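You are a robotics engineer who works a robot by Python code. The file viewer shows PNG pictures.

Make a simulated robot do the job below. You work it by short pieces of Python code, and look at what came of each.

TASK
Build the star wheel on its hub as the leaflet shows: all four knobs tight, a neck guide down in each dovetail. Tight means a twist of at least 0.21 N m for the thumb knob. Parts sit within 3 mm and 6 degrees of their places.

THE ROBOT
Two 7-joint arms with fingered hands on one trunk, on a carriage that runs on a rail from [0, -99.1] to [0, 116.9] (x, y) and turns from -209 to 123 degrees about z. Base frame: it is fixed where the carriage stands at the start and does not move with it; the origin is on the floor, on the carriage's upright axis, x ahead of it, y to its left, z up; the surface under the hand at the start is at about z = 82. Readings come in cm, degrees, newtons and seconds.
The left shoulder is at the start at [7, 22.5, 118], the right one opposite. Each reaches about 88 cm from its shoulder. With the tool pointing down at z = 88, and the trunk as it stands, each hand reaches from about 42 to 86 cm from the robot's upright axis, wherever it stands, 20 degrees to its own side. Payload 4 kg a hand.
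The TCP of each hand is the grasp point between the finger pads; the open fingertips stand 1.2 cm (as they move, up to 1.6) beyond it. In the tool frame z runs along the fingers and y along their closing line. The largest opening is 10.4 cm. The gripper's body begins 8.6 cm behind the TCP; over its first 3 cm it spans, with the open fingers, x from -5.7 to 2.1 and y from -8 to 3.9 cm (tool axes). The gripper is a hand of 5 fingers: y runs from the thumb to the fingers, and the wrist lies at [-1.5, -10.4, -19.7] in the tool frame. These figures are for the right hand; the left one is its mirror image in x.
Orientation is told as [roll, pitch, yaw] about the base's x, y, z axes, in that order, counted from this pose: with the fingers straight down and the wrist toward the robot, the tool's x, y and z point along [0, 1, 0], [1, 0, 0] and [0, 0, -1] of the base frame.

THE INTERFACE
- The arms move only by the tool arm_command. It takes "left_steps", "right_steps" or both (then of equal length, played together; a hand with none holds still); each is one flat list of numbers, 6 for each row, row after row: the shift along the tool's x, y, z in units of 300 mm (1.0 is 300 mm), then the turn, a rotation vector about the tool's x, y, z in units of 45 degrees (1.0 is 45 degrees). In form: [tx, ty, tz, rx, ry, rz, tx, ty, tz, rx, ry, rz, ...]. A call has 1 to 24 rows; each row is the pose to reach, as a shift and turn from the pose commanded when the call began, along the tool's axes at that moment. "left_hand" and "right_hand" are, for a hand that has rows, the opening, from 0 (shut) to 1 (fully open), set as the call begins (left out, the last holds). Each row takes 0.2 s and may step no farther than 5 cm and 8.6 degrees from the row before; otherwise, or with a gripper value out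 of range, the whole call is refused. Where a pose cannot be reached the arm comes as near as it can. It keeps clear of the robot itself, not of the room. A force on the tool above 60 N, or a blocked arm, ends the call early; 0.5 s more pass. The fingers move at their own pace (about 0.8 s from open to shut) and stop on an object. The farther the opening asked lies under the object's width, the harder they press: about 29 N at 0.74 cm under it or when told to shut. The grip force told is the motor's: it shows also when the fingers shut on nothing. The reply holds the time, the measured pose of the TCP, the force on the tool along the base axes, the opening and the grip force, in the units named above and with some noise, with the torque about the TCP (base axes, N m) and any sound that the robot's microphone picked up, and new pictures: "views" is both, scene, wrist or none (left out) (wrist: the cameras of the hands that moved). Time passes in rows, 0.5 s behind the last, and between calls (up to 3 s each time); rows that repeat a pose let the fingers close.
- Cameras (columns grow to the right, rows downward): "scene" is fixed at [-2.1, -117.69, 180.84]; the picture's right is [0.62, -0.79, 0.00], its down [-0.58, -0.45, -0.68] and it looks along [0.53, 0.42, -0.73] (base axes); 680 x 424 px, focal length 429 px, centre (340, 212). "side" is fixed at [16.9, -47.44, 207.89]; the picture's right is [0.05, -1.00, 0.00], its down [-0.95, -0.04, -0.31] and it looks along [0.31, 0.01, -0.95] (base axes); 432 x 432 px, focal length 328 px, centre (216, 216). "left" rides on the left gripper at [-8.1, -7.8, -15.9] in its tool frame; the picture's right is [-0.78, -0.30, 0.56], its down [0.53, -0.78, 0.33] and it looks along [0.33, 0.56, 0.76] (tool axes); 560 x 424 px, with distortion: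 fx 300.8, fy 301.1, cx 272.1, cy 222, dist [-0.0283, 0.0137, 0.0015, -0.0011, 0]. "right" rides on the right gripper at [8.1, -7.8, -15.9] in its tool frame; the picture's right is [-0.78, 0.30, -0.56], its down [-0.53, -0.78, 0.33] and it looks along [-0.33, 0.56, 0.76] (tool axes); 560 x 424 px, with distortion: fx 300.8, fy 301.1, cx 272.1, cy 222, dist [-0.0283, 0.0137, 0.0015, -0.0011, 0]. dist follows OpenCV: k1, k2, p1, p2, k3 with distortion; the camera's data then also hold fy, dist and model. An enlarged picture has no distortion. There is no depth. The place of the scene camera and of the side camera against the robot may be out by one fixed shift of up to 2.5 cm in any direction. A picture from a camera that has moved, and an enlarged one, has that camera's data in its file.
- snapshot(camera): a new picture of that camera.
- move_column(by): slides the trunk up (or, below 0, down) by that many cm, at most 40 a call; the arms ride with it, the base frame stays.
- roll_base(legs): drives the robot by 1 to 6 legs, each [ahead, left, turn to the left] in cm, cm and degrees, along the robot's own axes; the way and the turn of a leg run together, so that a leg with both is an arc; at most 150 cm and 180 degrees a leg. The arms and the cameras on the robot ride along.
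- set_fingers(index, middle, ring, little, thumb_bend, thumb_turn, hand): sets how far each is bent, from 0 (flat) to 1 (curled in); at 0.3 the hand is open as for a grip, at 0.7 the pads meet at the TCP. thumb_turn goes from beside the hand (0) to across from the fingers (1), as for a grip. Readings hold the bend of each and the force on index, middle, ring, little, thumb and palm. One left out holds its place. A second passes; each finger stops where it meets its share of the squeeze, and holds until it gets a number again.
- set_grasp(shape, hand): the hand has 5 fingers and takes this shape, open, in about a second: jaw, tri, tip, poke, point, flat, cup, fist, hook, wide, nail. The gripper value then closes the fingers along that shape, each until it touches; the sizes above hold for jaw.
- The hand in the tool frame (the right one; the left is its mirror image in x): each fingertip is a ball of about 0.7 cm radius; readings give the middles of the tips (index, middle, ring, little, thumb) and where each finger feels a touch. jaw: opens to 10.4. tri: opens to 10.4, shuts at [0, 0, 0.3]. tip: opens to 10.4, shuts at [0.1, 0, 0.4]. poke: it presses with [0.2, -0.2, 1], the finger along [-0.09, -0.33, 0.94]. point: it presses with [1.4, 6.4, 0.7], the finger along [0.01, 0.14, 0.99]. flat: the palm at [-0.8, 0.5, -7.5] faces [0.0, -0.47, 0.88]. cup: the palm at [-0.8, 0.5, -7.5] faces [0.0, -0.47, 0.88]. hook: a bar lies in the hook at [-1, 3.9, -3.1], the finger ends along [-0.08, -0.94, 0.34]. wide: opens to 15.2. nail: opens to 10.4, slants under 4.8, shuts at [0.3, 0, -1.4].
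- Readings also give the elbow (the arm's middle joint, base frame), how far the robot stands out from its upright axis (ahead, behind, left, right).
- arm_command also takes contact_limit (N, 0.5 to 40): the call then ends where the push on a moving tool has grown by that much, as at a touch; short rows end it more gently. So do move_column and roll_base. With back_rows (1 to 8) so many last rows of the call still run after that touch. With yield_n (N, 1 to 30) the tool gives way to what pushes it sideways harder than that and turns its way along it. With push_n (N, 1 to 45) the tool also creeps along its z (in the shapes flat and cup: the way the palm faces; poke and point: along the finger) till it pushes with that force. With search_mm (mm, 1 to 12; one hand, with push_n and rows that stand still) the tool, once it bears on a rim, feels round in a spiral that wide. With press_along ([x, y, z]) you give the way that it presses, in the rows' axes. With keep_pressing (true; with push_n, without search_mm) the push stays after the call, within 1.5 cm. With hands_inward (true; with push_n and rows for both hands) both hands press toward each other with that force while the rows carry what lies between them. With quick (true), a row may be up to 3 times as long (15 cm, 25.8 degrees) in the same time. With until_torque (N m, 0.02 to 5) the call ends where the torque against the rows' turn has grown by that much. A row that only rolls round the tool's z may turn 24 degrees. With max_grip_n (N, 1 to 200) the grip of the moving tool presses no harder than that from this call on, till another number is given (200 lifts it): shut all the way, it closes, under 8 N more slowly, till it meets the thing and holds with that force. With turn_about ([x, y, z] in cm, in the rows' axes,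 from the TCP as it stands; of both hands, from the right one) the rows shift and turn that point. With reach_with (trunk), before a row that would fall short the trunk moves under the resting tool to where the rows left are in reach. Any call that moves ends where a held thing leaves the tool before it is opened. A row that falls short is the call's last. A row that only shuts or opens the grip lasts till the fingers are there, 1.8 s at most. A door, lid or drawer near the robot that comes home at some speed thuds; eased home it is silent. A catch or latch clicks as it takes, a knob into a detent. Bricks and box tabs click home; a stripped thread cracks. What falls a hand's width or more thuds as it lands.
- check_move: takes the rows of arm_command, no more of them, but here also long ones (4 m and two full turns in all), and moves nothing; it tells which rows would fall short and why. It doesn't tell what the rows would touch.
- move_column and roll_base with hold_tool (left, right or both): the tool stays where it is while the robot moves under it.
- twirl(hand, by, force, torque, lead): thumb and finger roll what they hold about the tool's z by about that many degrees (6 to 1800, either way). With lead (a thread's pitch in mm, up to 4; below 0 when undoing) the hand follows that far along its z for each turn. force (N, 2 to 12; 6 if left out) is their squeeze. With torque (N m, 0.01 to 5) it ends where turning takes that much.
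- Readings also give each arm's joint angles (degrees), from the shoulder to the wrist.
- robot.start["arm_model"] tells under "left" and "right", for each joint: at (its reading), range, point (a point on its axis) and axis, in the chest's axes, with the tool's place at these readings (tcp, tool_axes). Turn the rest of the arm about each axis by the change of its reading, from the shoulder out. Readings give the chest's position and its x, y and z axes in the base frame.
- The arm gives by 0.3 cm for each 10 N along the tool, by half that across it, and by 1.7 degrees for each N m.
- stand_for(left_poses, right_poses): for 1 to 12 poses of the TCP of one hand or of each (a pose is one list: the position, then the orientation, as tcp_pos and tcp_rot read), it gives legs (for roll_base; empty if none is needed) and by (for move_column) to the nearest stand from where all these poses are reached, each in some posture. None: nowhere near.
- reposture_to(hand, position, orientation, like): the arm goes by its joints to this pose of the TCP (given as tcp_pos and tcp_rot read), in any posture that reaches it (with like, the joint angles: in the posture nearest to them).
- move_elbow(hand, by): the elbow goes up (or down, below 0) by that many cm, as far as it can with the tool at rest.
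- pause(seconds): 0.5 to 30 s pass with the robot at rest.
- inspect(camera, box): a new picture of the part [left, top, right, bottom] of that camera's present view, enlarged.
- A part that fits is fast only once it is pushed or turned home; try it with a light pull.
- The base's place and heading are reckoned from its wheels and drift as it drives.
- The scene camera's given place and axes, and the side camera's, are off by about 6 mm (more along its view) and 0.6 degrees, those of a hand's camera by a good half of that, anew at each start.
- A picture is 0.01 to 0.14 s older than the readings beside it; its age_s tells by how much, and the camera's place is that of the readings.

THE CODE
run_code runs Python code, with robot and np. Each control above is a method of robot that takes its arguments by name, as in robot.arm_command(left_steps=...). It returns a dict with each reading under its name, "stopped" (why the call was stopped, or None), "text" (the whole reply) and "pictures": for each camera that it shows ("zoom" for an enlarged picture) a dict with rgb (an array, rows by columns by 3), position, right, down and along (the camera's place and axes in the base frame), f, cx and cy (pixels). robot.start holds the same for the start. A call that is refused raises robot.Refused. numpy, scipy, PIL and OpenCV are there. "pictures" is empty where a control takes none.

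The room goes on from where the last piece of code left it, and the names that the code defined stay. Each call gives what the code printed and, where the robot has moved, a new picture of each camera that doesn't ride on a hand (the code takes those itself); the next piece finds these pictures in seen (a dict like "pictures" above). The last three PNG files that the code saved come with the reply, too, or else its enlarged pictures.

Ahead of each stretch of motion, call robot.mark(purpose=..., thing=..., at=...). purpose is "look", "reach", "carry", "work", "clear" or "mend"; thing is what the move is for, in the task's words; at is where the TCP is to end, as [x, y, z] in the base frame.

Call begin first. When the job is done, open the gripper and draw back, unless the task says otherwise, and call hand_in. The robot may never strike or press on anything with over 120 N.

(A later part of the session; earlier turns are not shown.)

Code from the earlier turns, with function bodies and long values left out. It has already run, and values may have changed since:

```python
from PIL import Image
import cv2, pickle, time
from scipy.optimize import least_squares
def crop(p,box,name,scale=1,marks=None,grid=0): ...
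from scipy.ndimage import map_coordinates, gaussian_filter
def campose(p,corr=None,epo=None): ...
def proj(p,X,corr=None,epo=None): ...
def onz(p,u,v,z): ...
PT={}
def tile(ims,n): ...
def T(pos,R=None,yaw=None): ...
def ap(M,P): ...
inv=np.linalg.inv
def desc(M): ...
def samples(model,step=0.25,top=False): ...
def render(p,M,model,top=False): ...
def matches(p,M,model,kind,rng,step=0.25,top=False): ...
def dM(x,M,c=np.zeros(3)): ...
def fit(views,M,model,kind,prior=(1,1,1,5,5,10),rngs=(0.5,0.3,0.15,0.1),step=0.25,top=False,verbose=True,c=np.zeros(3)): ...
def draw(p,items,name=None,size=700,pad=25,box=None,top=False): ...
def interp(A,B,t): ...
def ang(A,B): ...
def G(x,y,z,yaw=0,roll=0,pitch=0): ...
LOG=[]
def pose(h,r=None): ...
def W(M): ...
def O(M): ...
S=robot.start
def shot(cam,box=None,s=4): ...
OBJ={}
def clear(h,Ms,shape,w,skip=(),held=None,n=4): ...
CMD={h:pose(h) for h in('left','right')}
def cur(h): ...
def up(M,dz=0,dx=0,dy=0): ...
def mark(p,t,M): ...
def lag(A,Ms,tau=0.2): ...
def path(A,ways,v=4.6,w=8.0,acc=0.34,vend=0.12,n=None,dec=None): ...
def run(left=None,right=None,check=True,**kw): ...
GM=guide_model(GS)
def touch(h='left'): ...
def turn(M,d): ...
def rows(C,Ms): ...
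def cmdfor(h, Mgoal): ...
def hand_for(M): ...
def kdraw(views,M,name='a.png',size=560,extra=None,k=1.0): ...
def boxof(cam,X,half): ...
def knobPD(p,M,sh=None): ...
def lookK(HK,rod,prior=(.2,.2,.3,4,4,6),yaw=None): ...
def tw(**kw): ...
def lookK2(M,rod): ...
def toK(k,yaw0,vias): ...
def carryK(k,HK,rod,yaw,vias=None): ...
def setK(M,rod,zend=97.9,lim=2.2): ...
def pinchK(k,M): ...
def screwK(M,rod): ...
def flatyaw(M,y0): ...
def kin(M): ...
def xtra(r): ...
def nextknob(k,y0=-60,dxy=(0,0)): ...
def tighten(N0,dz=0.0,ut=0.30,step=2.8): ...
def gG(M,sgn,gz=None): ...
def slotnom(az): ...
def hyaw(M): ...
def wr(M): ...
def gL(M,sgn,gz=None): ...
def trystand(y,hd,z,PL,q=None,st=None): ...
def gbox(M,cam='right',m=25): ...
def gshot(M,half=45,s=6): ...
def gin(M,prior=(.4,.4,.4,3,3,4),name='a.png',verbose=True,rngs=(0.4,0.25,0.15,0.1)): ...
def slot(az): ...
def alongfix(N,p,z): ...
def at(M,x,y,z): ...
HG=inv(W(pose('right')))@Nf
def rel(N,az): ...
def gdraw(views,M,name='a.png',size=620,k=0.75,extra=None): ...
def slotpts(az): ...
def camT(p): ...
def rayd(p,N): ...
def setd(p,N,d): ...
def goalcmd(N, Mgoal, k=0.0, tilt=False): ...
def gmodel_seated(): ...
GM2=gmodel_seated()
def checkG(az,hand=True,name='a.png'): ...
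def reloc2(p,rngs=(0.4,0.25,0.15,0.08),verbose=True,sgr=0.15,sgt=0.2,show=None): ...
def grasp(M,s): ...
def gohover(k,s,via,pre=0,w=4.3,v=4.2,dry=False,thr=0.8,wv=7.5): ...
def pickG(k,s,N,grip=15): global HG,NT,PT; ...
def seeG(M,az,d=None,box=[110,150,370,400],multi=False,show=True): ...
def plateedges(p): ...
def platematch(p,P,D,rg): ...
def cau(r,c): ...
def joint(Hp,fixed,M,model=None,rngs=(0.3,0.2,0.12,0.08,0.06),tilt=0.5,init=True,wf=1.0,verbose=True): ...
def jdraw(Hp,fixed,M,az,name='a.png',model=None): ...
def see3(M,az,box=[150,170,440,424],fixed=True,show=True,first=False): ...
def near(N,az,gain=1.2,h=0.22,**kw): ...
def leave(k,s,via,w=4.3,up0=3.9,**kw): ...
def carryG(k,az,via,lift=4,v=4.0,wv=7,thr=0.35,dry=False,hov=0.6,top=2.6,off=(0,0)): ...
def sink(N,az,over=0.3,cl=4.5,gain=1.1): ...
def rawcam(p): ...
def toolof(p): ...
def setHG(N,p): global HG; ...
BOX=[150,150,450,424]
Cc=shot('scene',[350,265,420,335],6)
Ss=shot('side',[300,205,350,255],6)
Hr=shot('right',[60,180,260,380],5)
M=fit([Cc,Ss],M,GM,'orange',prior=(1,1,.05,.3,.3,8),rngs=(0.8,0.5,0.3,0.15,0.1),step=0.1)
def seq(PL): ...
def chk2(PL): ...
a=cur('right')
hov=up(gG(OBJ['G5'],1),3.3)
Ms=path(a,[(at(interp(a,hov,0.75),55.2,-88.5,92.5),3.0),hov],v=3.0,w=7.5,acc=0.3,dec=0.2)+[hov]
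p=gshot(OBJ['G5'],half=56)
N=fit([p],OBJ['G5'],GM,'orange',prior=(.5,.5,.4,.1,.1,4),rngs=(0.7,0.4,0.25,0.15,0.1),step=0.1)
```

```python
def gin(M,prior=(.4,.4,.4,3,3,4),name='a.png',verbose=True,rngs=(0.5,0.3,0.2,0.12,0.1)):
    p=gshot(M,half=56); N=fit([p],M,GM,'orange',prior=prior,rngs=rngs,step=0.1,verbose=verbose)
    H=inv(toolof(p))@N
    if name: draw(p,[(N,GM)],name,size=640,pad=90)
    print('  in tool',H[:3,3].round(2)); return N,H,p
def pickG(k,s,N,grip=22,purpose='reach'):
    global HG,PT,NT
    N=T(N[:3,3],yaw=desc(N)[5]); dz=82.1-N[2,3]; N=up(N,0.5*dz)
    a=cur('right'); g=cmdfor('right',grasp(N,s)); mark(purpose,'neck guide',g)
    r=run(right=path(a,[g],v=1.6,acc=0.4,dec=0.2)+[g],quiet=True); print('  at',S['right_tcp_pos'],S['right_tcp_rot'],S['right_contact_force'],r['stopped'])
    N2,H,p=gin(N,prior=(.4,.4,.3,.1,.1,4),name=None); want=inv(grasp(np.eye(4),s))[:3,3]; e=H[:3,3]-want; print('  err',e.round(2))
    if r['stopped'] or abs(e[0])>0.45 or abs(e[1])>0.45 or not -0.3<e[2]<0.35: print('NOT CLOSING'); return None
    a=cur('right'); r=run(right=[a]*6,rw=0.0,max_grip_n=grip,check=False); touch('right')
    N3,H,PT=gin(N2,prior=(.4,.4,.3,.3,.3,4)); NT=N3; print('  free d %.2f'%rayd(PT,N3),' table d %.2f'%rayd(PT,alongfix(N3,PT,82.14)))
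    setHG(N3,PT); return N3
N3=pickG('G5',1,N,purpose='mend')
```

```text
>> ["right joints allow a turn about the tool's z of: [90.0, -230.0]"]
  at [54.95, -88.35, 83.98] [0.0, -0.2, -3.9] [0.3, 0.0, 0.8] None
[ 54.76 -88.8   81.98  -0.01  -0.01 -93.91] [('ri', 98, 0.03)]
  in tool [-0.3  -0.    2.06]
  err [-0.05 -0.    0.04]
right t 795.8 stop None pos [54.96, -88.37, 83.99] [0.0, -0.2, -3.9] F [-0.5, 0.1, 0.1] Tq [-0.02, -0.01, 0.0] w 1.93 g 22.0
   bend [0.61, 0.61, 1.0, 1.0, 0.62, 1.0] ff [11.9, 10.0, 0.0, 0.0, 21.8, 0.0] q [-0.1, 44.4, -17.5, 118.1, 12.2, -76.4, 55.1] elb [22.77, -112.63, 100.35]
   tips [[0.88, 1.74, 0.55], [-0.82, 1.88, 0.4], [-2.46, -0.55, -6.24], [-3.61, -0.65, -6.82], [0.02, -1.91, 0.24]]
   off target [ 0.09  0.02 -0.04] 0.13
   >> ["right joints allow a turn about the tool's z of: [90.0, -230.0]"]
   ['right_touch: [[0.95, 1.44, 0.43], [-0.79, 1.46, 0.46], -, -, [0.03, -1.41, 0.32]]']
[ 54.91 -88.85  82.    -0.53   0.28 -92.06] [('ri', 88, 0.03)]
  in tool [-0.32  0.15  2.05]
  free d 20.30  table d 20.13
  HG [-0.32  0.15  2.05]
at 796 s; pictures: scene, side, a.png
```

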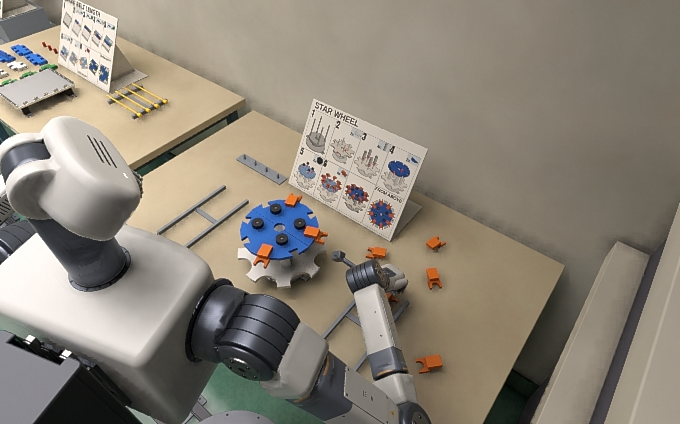

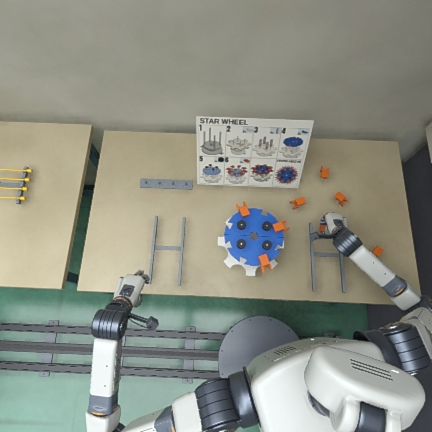

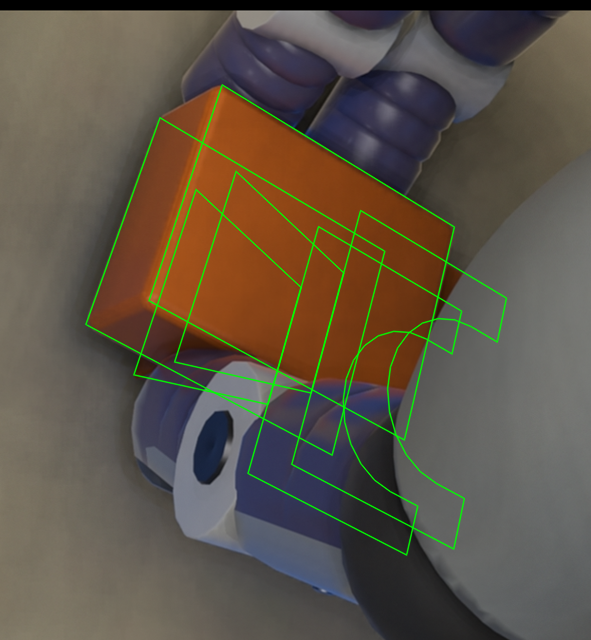

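```python
def carry2(k,az,via,lift=3,v=3.0,thr=0.35,hov=0.6,top=2.6,n=None,y0=1,y1=2,ramp=2.0,dyaw=None,dry=False,**kw):
    a=cur('right'); tgt=up(slot(az),0.911+hov)@inv(HG); tgt=G(*tgt[:3,3],hyaw(tgt))
    A=at(np.eye(4),*a[:3,3]); ways=[(up(A,lift),min(lift*0.45,3.0))]+[(T(list(xyz)),b) for xyz,b in via]+[(T(tgt[:3,3]+[0,0,top]),1.5),T(tgt[:3,3])]
    P=path(A,ways,v=v,w=8,acc=0.2,dec=0.14,n=n); n=len(P)
    d=dyaw if dyaw is not None else (hyaw(tgt)-hyaw(a)+180)%360-180
    t=np.arange(n)+0.5; wt=np.clip(np.minimum((t-y0)/ramp,(n-y1-t)/ramp),0,1); c=np.cumsum(wt)/wt.sum()
    Ms=[]
    for i in range(n):
        R=interp(a,G(0,0,0,hyaw(a)),min(1,(i+1)/n*1.5))[:3,:3]; Ms.append(turn(T(P[i][:3,3],R),d*c[i]))
    if n<24: Ms.append(Ms[-1])
    st=max(ang(x,y) for x,y in zip([a]+Ms[:-1],Ms)); cl=clear('right',lag(a,Ms)[7:],'tri',3.0,held=(k,HG),n=5); print(len(Ms),'max turn %.1f'%st,cl)
    if dry or cl[0][0]<thr or st>8.55 or len(Ms)>24: print('not run'); print([desc(M)[[0,1,2]].round(1).tolist()+[round(hyaw(M))] for M in Ms]); return None
    mark('carry','neck guide',tgt); r=run(right=Ms,**kw); touch('right')
    if r['stopped']: return None
    return see3(W(pose('right'))@HG,az,first=True,box=BOX)
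az=67.5; BOX=[70,130,400,424]
out=carry2('G5',az,[((54.5,-79,102.9),7.0)],v=3.0,n=23,y0=0.5,y1=1.0,ramp=2.0)
```

```text
24 max turn 8.2 [(0.5, 'K3', 38, [1.4, -0.8, 1.1]), (0.62, 'B2', 44, [-1.1, 1.1, 2.1]), (1.35, 'K2', 23, [0.3, 1.0, 2.1]), (1.54, 'rodFL', 30, [0.3, 1.0, 2.1]), (1.86, 'G7', 29, [-3.7, -1.4, 2.0])]
right t 800.8 stop None pos [50.77, -50.69, 100.14] [0.2, 0.1, 155.0] F [0.5, 1.1, 0.0] Tq [0.03, 0.01, 0.0] w 1.91 g 21.9
   bend [0.61, 0.62, 1.0, 1.0, 0.62, 1.0] ff [11.7, 9.7, 0.0, 0.0, 21.5, 0.0] q [71.8, 3.5, -62.4, 55.3, 97.1, -99.3, -85.8] elb [44.87, -81.11, 115.33]
   tips [[0.88, 1.74, 0.55], [-0.86, 1.76, 0.44], [-2.48, -0.36, -6.5], [-3.71, -0.58, -7.01], [0.06, -1.86, 0.27]]
   off target [ 0.07  0.12 -0.03] 0.27
   >> ["right joints allow a turn about the tool's z of: [250.0, -80.0]"]
   ['right_touch: [[0.94, 1.33, 0.43], [-0.77, 1.34, 0.45], -, -, [0.1, -1.37, 0.25]]']
[ 50.81 -50.53  98.25  -1.79   4.23  65.  ] [('sc', 142, 0.12), ('si', 37, 0.17)]
  cam [-0.06 -0.09  0.07] [0.04 0.32 0.12] plate 304 0.07 [('ri', 54, np.float64(0.16)), ('sc', 150, np.float64(0.22)), ('si', 36, np.float64(0.57))] d 20.07
  vs slot: radial 0.033 lateral -0.173 above seat 1.714  rpy [-1.55  3.61 -1.37]
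at 801 s; pictures: scene, side, a.png
```

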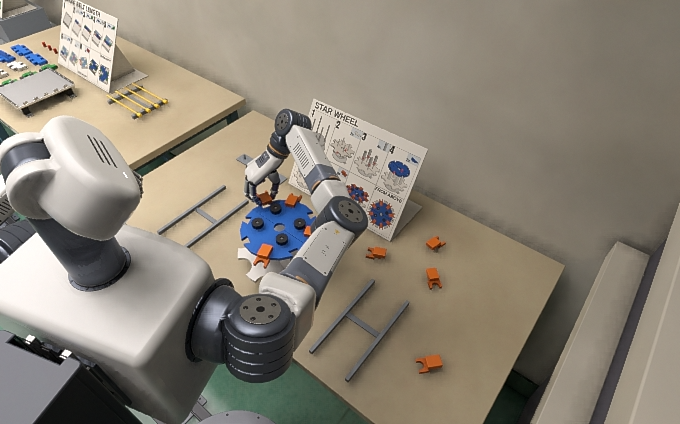

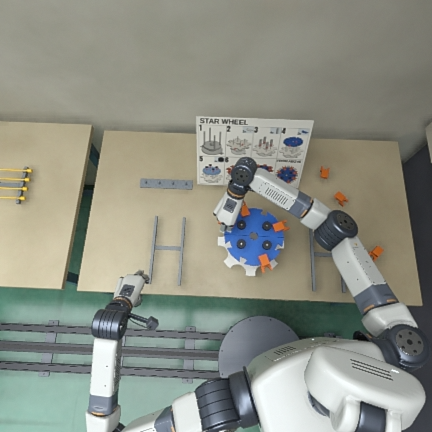

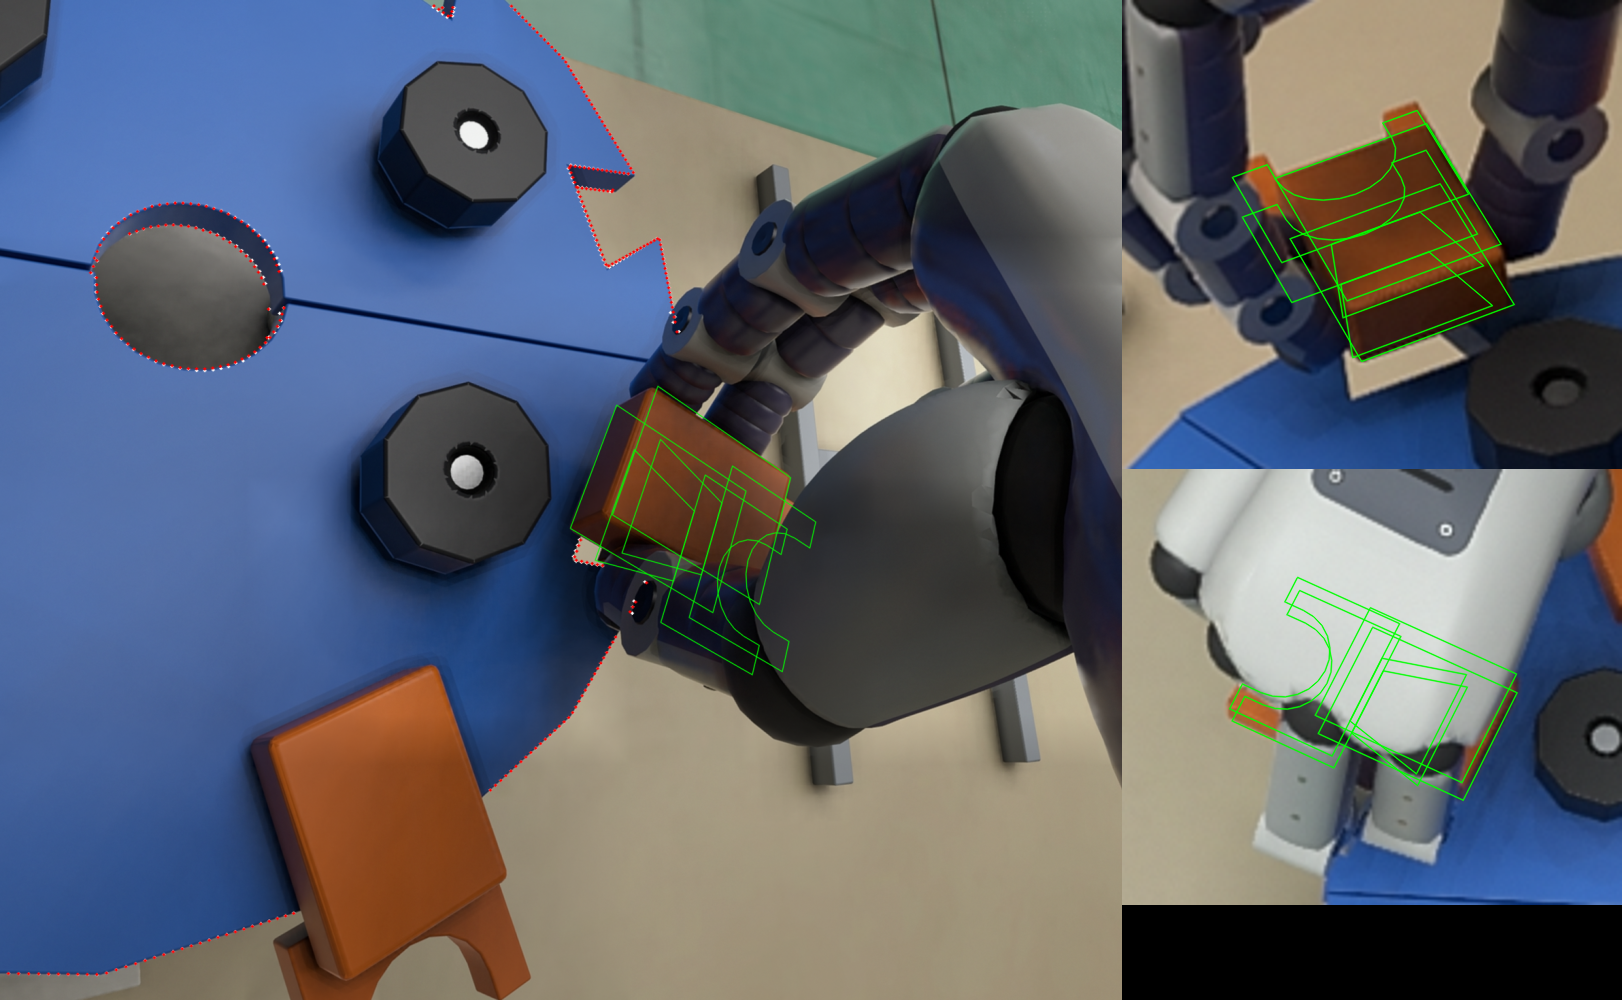

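```python
N,D,pp=out
Mg=W(pose('right'))@HG
Hp=shot('right',BOX,5); Cc=shot('scene',boxof('scene',ap(Mg,[1,0,1]),30),6); Ss=shot('side',boxof('side',ap(Mg,[1,0,1]),24),6)
Mg=toolof(Hp)@HG
N1=joint(Hp,[],Mg,init=False,rngs=(0.4,0.3,0.2,0.12,0.08),tilt=0.3); rel(N1,az)
N2=joint(Hp,[Cc],N1,init=True,tilt=0.3); rel(N2,az)
def bright(p,g=0.55):
    q=dict(p); q['rgb']=(255*(p['rgb']/255.)**g).astype(np.uint8); return q
gdraw([bright(Hp),bright(Cc),bright(Ss)],N2,extra=slotpts(az))
Image.fromarray(tile([draw(bright(p),[(N2,GM)],size=620,pad=30) for p in (Hp,Cc,Ss)],3)).save('b.png')
```

```text
cam [ 0.02 -0.13  0.08] [0.03 0.29 0.11] plate 310 0.08 [('ri', 61, np.float64(0.14))] d 20.25
  vs slot: radial 0.184 lateral -0.052 above seat 1.560  rpy [-0.19  0.3  -1.57]
  cam [-0.    0.05  0.05] [ 0.37 -0.61  1.08] plate 73 0.05 [('ri', 39, np.float64(0.18)), ('sc', 153, np.float64(0.24))] d 21.55
  vs slot: radial 0.247 lateral -0.153 above seat 1.623  rpy [-0.24  0.57 -1.59]
at 801 s; pictures: a.png, b.png
```

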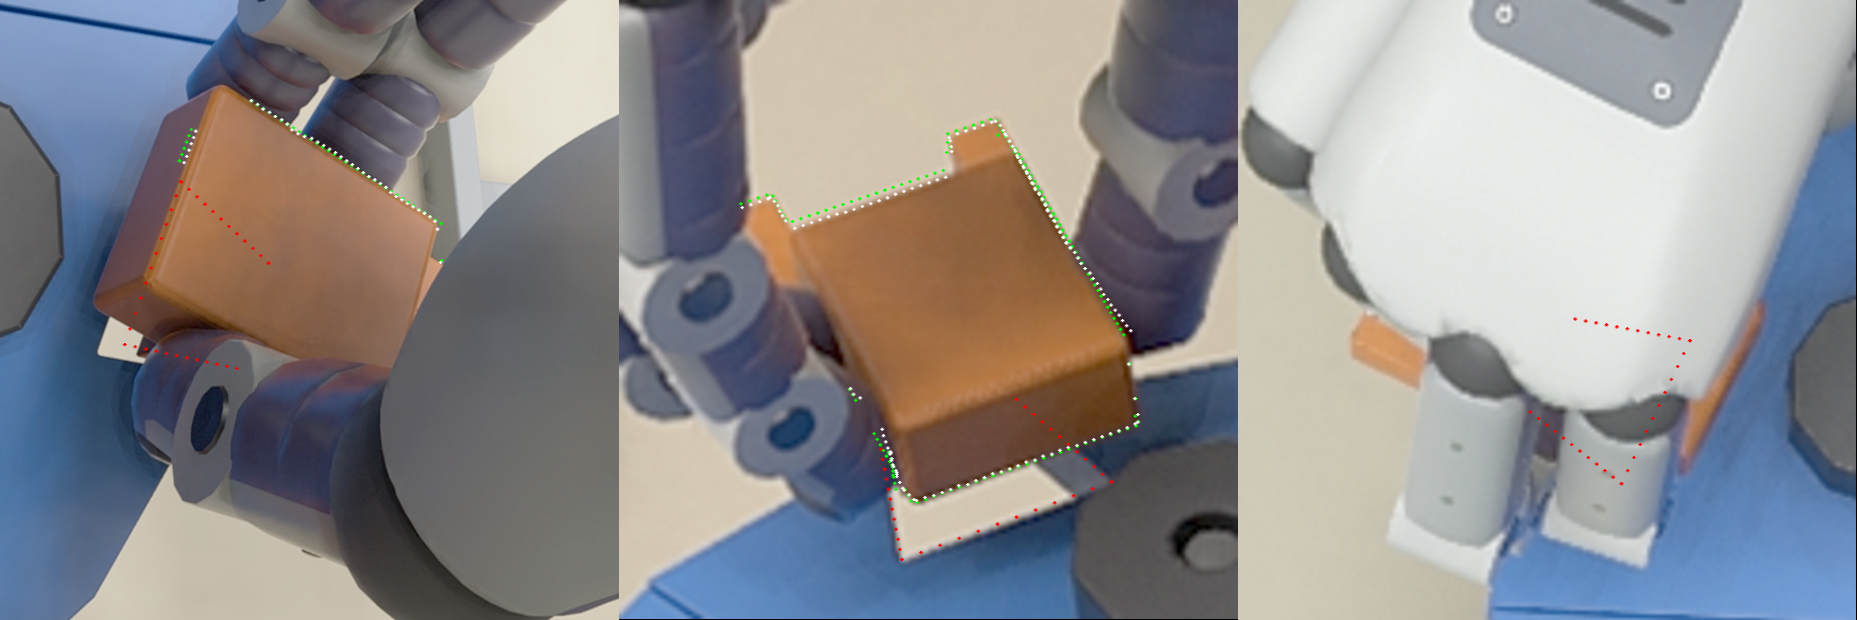

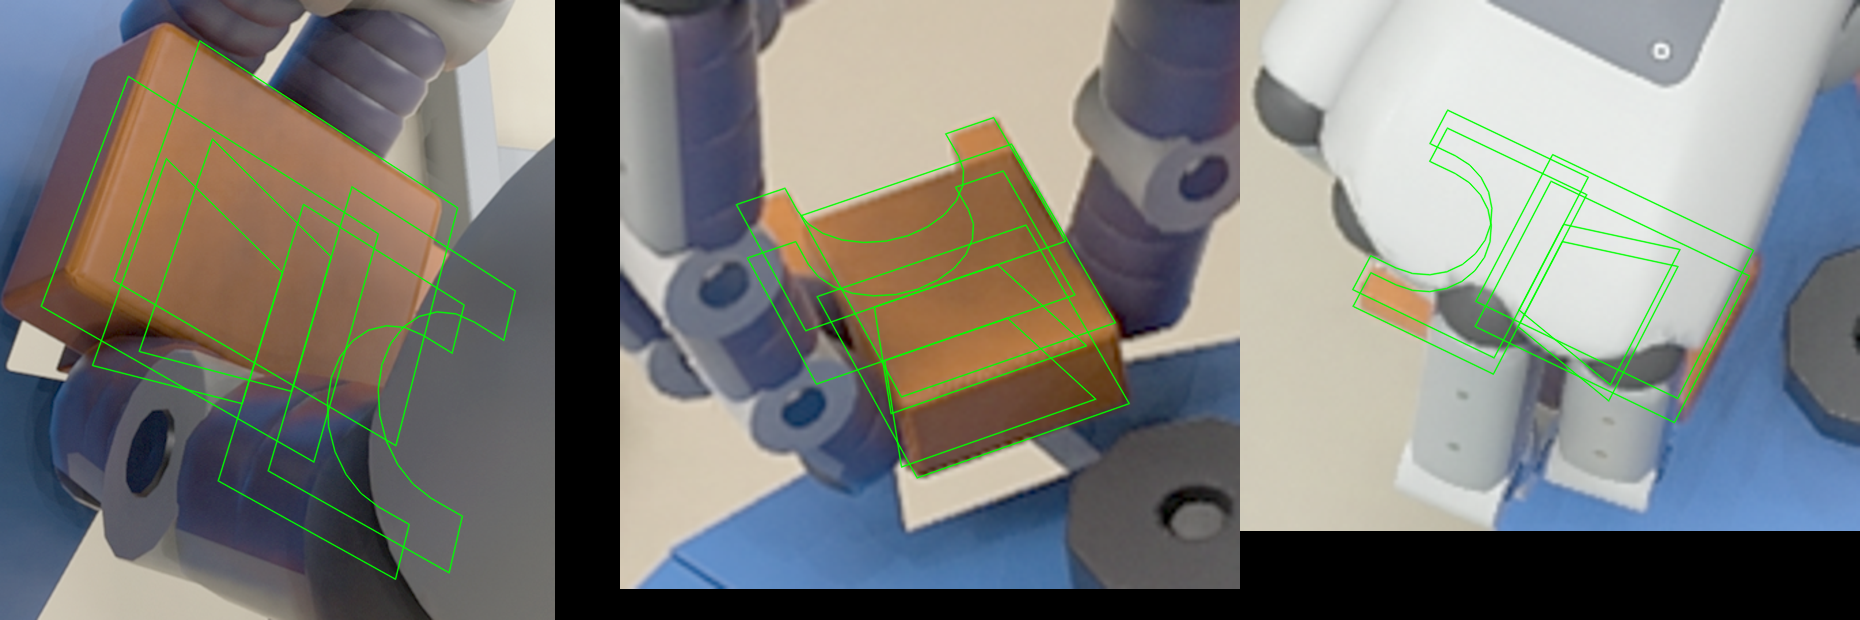

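```python
matches_old=matches
def matches(p,M,model,kind,rng,step=0.25,top=False):
    if kind!='orange': return matches_old(p,M,model,kind,rng,step,top)
    P,D=samples(model,step,top); u=proj(p,ap(M,P)); d=proj(p,ap(M,P+0.01*D))-u; d/=np.linalg.norm(d,axis=1)[:,None]+1e-12; n=np.c_[-d[:,1],d[:,0]]
    ins=render(p,M,model,top); a=ins(u+1.3*n); b=ins(u-1.3*n); ok=a!=b; n[a]*=-1
    ok&=~ins(u+3.5*n)&ins(u-3.5*n)
    H,W_=p['rgb'].shape[:2]; ok&=(u[:,0]>rng+8)&(u[:,0]<W_-rng-8)&(u[:,1]>rng+8)&(u[:,1]<H-rng-8)
    idx=np.where(ok)[0]; u=u[idx]; n=n[idx]; d=d[idx]
    if len(idx)==0: return idx,u,n
    if 'g32' not in p: p['g32']=cv2.GaussianBlur(p['rgb'].astype(np.float32),(0,0),0.8)
    ts=np.arange(-rng-5,rng+5.01,0.25); C=[]
    for c in range(3):
        s=0
        for o in(-1.5,0,1.5):
            Q=u[:,None]+ts[None,:,None]*n[:,None]+o*d[:,None]; s=s+map_coordinates(p['g32'][...,c],[Q[...,1]-0.5,Q[...,0]-0.5],order=1)/3
        C.append(s)
    C=np.stack(C,-1); g=np.linalg.norm(np.gradient(gaussian_filter(C,(0,2.5,0)),axis=1)*4,axis=2)
    red=(C[...,0]-np.maximum(C[...,1]*1.15,C[...,2]))/(C.sum(2)+15); L=len(ts); k=np.arange(20,L-20)
    ri=red[:,k-18]; ro=red[:,k+18]; pk=(g[:,k]>=g[:,k-1])&(g[:,k]>g[:,k+1])&(g[:,k]>1.5)&(ri>0.045)&(ro<0.075)&(ri-ro>0.05)
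    sc=pk*np.sqrt(g[:,k])*np.exp(-0.5*(ts[k]/(0.8*rng))**2); j=sc.argmax(1); good=sc.max(1)>0
    return idx[good],(u+ts[k][j][:,None]*n)[good],n[good]
N1=joint(Hp,[],Mg,init=False,rngs=(0.4,0.3,0.2,0.12,0.08),tilt=0.3); rel(N1,az)
N2=joint(Hp,[Cc,Ss],N1,init=True,tilt=0.3); rel(N2,az)
def gdraw(views,M,name='a.png',size=620,k=0.75,extra=None,model=None):
    ims=[]; model=model or GM
    for p in views:
        P,_=samples(model,0.1); u=proj(p,ap(M,P)); c=(u.max(0)+u.min(0))/2; hw=(u.max(0)-u.min(0)).max()*k
        ppc=p['f']/np.linalg.norm(campose(p)[1]-M[:3,3]); i,q,n=matches(p,M,model,'orange',max(2.5,0.1*ppc),0.1)
        box=[int(c[0]-hw),int(c[1]-hw),int(c[0]+hw),int(c[1]+hw)]; s=size/(2*hw); a=crop(bright(p,0.7),box,None,s).copy()
        for uv,col in ((proj(p,ap(M,P[i])),(0,255,0)),(q,(255,255,255)))+(((proj(p,extra),(255,0,0)),) if extra is not None else ()):
            for m in uv: cv2.circle(a,(int(((m[0]-box[0])*s-0.5)*8),int(((m[1]-box[1])*s-0.5)*8)),9,col,-1,cv2.LINE_AA,3)
        ims.append(a[:size,:size])
    Image.fromarray(tile(ims,len(ims))).save(name)
gdraw([Hp,Cc,Ss],N2,extra=slotpts(az))
```

```text
cam [ 0.   -0.12  0.09] [0.03 0.3  0.11] plate 310 0.08 [('ri', 71, np.float64(0.04))] d 20.19
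  vs slot: radial 0.154 lateral -0.084 above seat 1.596  rpy [-0.15  0.22 -1.59]
  cam [-0.01 -0.11  0.07] [0.03 0.3  0.12] plate 308 0.07 [('ri', 67, np.float64(0.07)), ('sc', 154, np.float64(0.23)), ('si', 40, np.float64(0.15))] d 20.10
  vs slot: radial 0.126 lateral -0.134 above seat 1.673  rpy [-0.29  0.25 -1.85]
at 801 s; pictures: a.png
```

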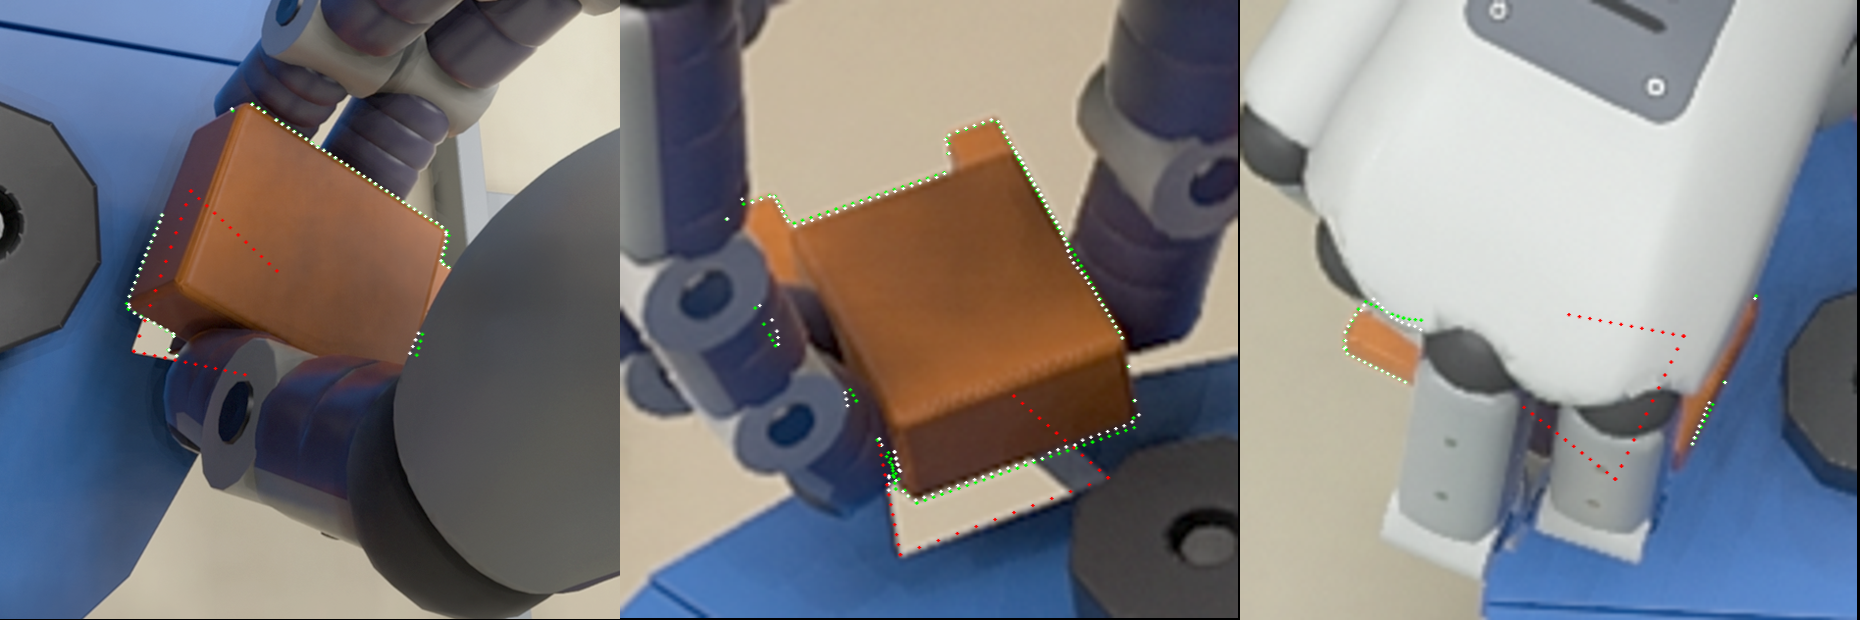

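```python
def see3(M,az,box=[150,170,440,424],fixed=True,show=True,first=False,model=None,tilt=0.4):
    model=model or GM; Hp=shot('right',box,5); F=[]
    M1=joint(Hp,[],toolof(Hp)@HG if first else M,init=not first,rngs=(0.45,0.3,0.2,0.12,0.08),tilt=tilt,model=model); rel(M1,az)
    for cam,hf in(('scene',30),('side',24)):
        p=shot(cam,boxof(cam,ap(M1,[1,0,1]),hf),6)
        if len(matches(p,M1,model,'orange',6,0.1)[0])>25: F.append(p)
    N=joint(Hp,F,M1,tilt=tilt,model=model); D=rel(N,az)
    if show: gdraw([Hp]+F,N,extra=slotpts(az),model=model,name='b.png'); jdraw(Hp,[],N,az,model=model)
    return N,D,Hp
N,D,pp=near(N2,az,gain=1.1,box=BOX)
```

```text
>> ["right joints allow a turn about the tool's z of: [250.0, -80.0]"]
  at [50.61, -50.87, 99.46] [0.2, 0.1, 156.7] [-0.1, 0.5, 0.0] None
  cam [ 0.05 -0.03  0.05] [ 0.24 -0.25  0.54] plate 121 0.18 [('ri', 43, np.float64(0.03))] d 20.78
  vs slot: radial 0.307 lateral -0.146 above seat 1.146  rpy [-0.29  0.27  0.02]
  cam [ 0.11 -0.09  0.02] [0.08 0.15 0.09] plate 274 0.07 [('ri', 60, np.float64(0.07)), ('sc', 141, np.float64(0.24)), ('si', 36, np.float64(0.12))] d 20.18
  vs slot: radial 0.009 lateral -0.045 above seat 1.011  rpy [-0.49  0.28  0.03]
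at 801 s; pictures: scene, side, b.png, a.png
```

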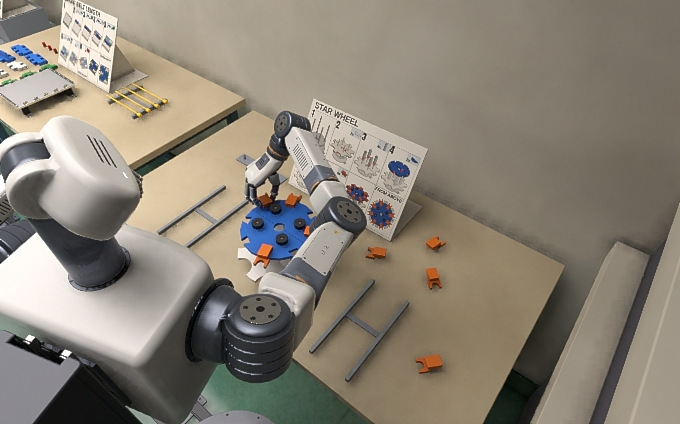

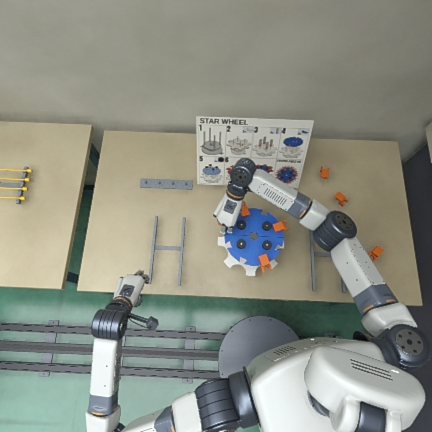

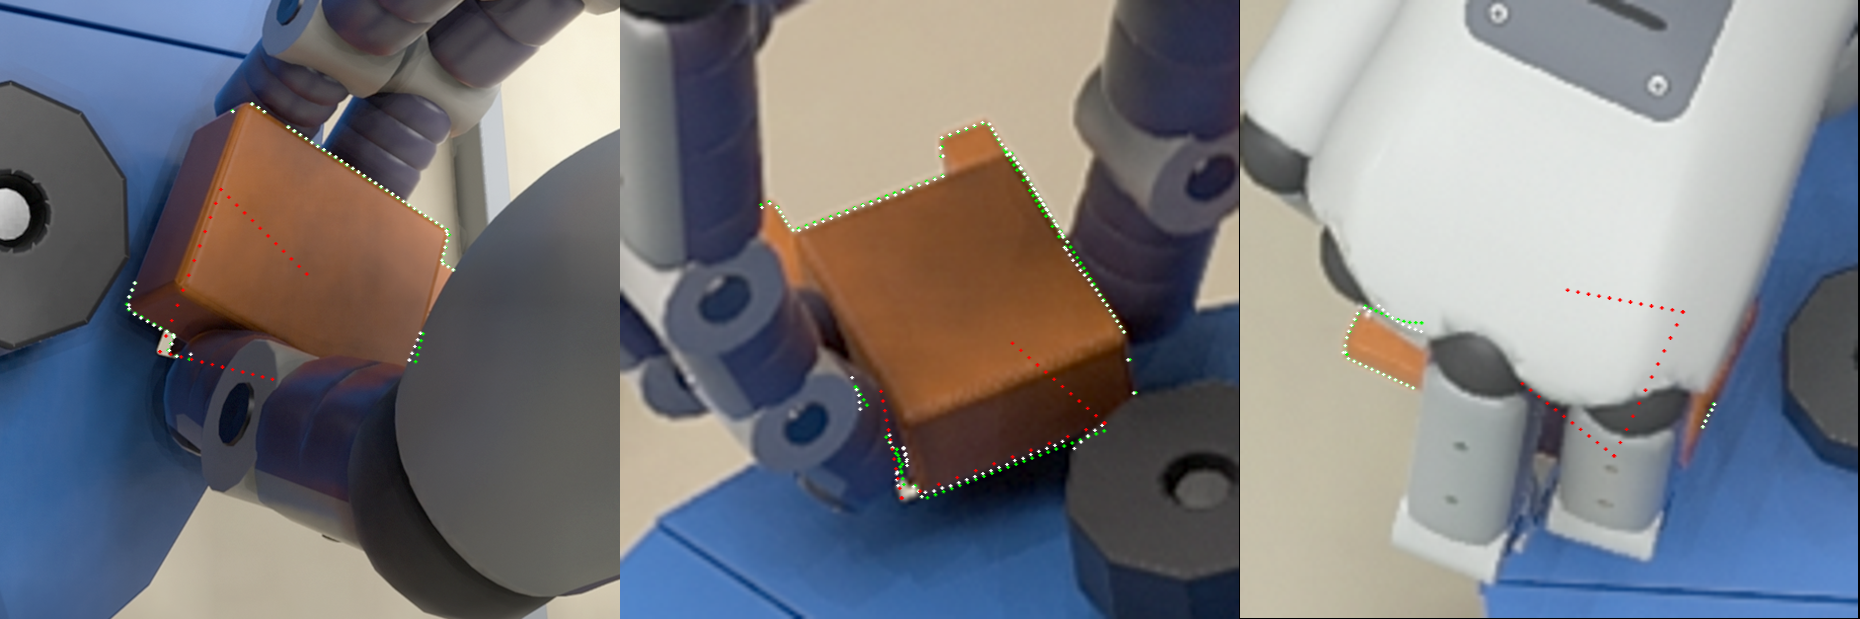

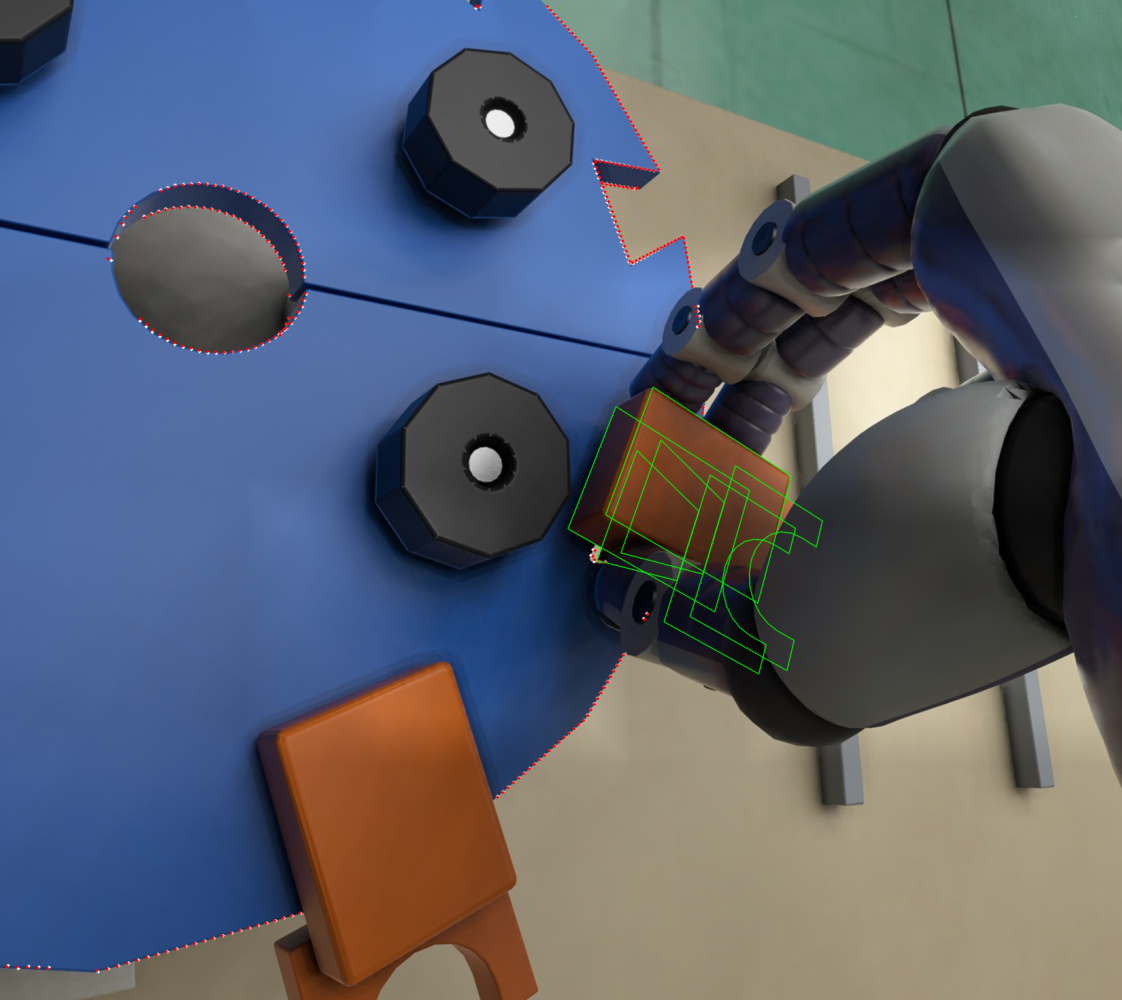

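```python
def joint(Hp,fixed,M,model=None,rngs=(0.3,0.2,0.12,0.08,0.06),tilt=0.5,dp0=None,wf=1.0,verbose=True):
    model=model or GM; M0=M.copy(); PG,_=samples(model,0.1); xg=np.zeros(6); xc=np.zeros(6) if dp0 is None else np.array(dp0,float); Hp['dp']=xc.copy()
    P,D=plateedges(Hp); sgc=np.r_[[np.radians(0.15)]*3,[0.3]*3]; sgg=np.r_[.3,.3,.3,np.radians([tilt,tilt,2])]
    for rg in rngs:
        i,q,n,ppc0=platematch(Hp,P,D,rg); ms=[]
        for p in [Hp]+fixed:
            ppc=p['f']/np.linalg.norm(campose(p)[1]-M[:3,3]); ms.append((p,ppc,*matches(p,M,model,'orange',max(2.5,rg*ppc),0.1)))
        c=1+rg*6
        def res(x):
            Hp['dp']=x[6:]; N=dM(x[:6],M0,np.zeros(3))
            o=[cau(((proj(Hp,P[i])-q)*n).sum(1)/(0.015*ppc0),c)*0.35]
            o+=[cau(((proj(p,ap(N,PG[j]))-qq)*nn).sum(1)/((0.015 if p is Hp else 0.03)*ppc),c)*(0.35 if p is Hp else 0.3*wf) for p,ppc,j,qq,nn in ms if len(j)]
            return np.concatenate(o+[x[:6]/sgg,x[6:]/sgc])
        s=least_squares(res,np.r_[xg,xc],x_scale=np.r_[sgg,sgc]); xg,xc=s.x[:6],s.x[6:]; res(s.x); M=dM(xg,M0,np.zeros(3))
    if verbose:
        print('  cam',np.degrees(xc[:3]).round(2),xc[3:].round(2),'plate',len(i),round(float(np.median(np.abs(((proj(Hp,P[i])-q)*n).sum(1))))/ppc0*10,2),[(p['cam'][:2],len(j),round(float(np.median(np.abs(((proj(p,ap(M,PG[j]))-qq)*nn).sum(1)))/ppc*10),2)) for p,ppc,j,qq,nn in ms if len(j)],'d %.2f'%rayd(Hp,M))
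    Hp['pm']=(P[i],q); return M
DP0=np.r_[0,0,0,0.04,0.22,0.12]
def see3(M,az,box=None,first=False,model=None,tilt=0.4,show=True,**kw):
    # the guide rides with the camera: start from its last pose in the camera's frame
    global HCAM
    model=model or GM; Hp=shot('right',box or BOX,5); F=[]
    if first: Hp['dp']=np.zeros(6); HCAM=inv(camT(Hp))@toolof(Hp)@HG
    Hp['dp']=DP0.copy(); M0=camT(Hp)@HCAM
    M1=joint(Hp,[],M0,dp0=DP0,rngs=(0.35,0.25,0.15,0.1),tilt=tilt,model=model); rel(M1,az)
    for cam,hf in(('scene',30),('side',24)):
        p=shot(cam,boxof(cam,ap(M1,[1,0,1]),hf),6)
        if len(matches(p,M1,model,'orange',6,0.1)[0])>25: F.append(p)
    N=joint(Hp,F,M1,dp0=Hp['dp'],rngs=(0.2,0.12,0.08,0.06),tilt=tilt,model=model); D=rel(N,az); HCAM=inv(camT(Hp))@N
    if show: gdraw([Hp]+F,N,extra=slotpts(az),model=model,name='b.png'); jdraw(Hp,[],N,az,model=model)
    return N,D,Hp
HCAM=inv(camT(pp))@N
def sink(N,az,over=0.3,cl=4.5,gain=1.1):
    a=cur('right'); D=inv(slot(az))@N; h=D[2,3]; z0=S['right_tcp_pos'][2]
    g=goalcmd(N,up(slot(az),h)); g[:2,3]=a[:2,3]+(g[:2,3]-a[:2,3])*gain
    gap=h-0.911; zs=[0.0]+[z for z in np.arange(0.1,gap+0.2,0.12)]; z=zs[-1]
    while z<h+over-0.03: z=min(z+(0.2 if z<h-0.25 else 0.12),h+over); zs.append(z)
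    Ms=[up(g,-z) for z in zs]
    mark('carry','neck guide',up(g,-h))
    r=run(right=Ms,contact_limit=cl,check=False); touch('right'); print('  rows',len(Ms),'went down %.2f of %.2f'%(z0-S['right_tcp_pos'][2],h))
    return see3(None,az,model=GM2,tilt=1.0)
N,D,pp=sink(N,az)
```

```text
right t 804.0 stop stopped in row 10 (right hand): the force on the tool changed by as much as was asked; the commanded pose now lies on the row's line, as far along as the tool got pos [50.44, -50.77, 98.77] [0.2, 0.1, 156.7] F [-1.6, 0.1, 5.0] Tq [0.09, 0.31, -0.1] w 1.31 g 21.8
   bend [0.64, 0.64, 1.0, 1.0, 0.63, 1.0] ff [0.1, 0.0, 0.1, 0.0, 0.0, 0.0] q [70.8, 3.0, -62.9, 54.3, 96.3, -99.3, -88.2] elb [44.61, -80.9, 114.73]
   tips [[0.98, 1.41, 0.4], [-0.75, 1.51, 0.45], [-2.49, -0.43, -6.6], [-3.71, -0.58, -7.01], [-0.07, -1.57, 0.25]]
   off target [-0.09  0.07  0.51] 0.16
   >> ["right joints allow a turn about the tool's z of: [250.0, -80.0]", "stopped in row 10 (right hand): the force on the tool changed by as much as was asked; the commanded pose now lies on the row's line, as far along as the tool got"]
   []
  rows 10 went down 0.69 of 1.01
  cam [ 0.06 -0.06  0.05] [0.06 0.16 0.03] plate 286 0.07 [('ri', 79, 0.15)] d 20.32
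  vs slot: radial 0.119 lateral 0.057 above seat 0.065  rpy [-0.84  0.93  2.22]
  cam [ 0.07 -0.03  0.03] [0.06 0.15 0.02] plate 280 0.07 [('ri', 76, 0.1), ('sc', 83, 0.26), ('si', 32, 0.14)] d 20.13
  vs slot: radial 0.002 lateral -0.031 above seat 0.226  rpy [-0.82  2.62  2.63]
at 804 s; pictures: scene, side, b.png, a.png
```

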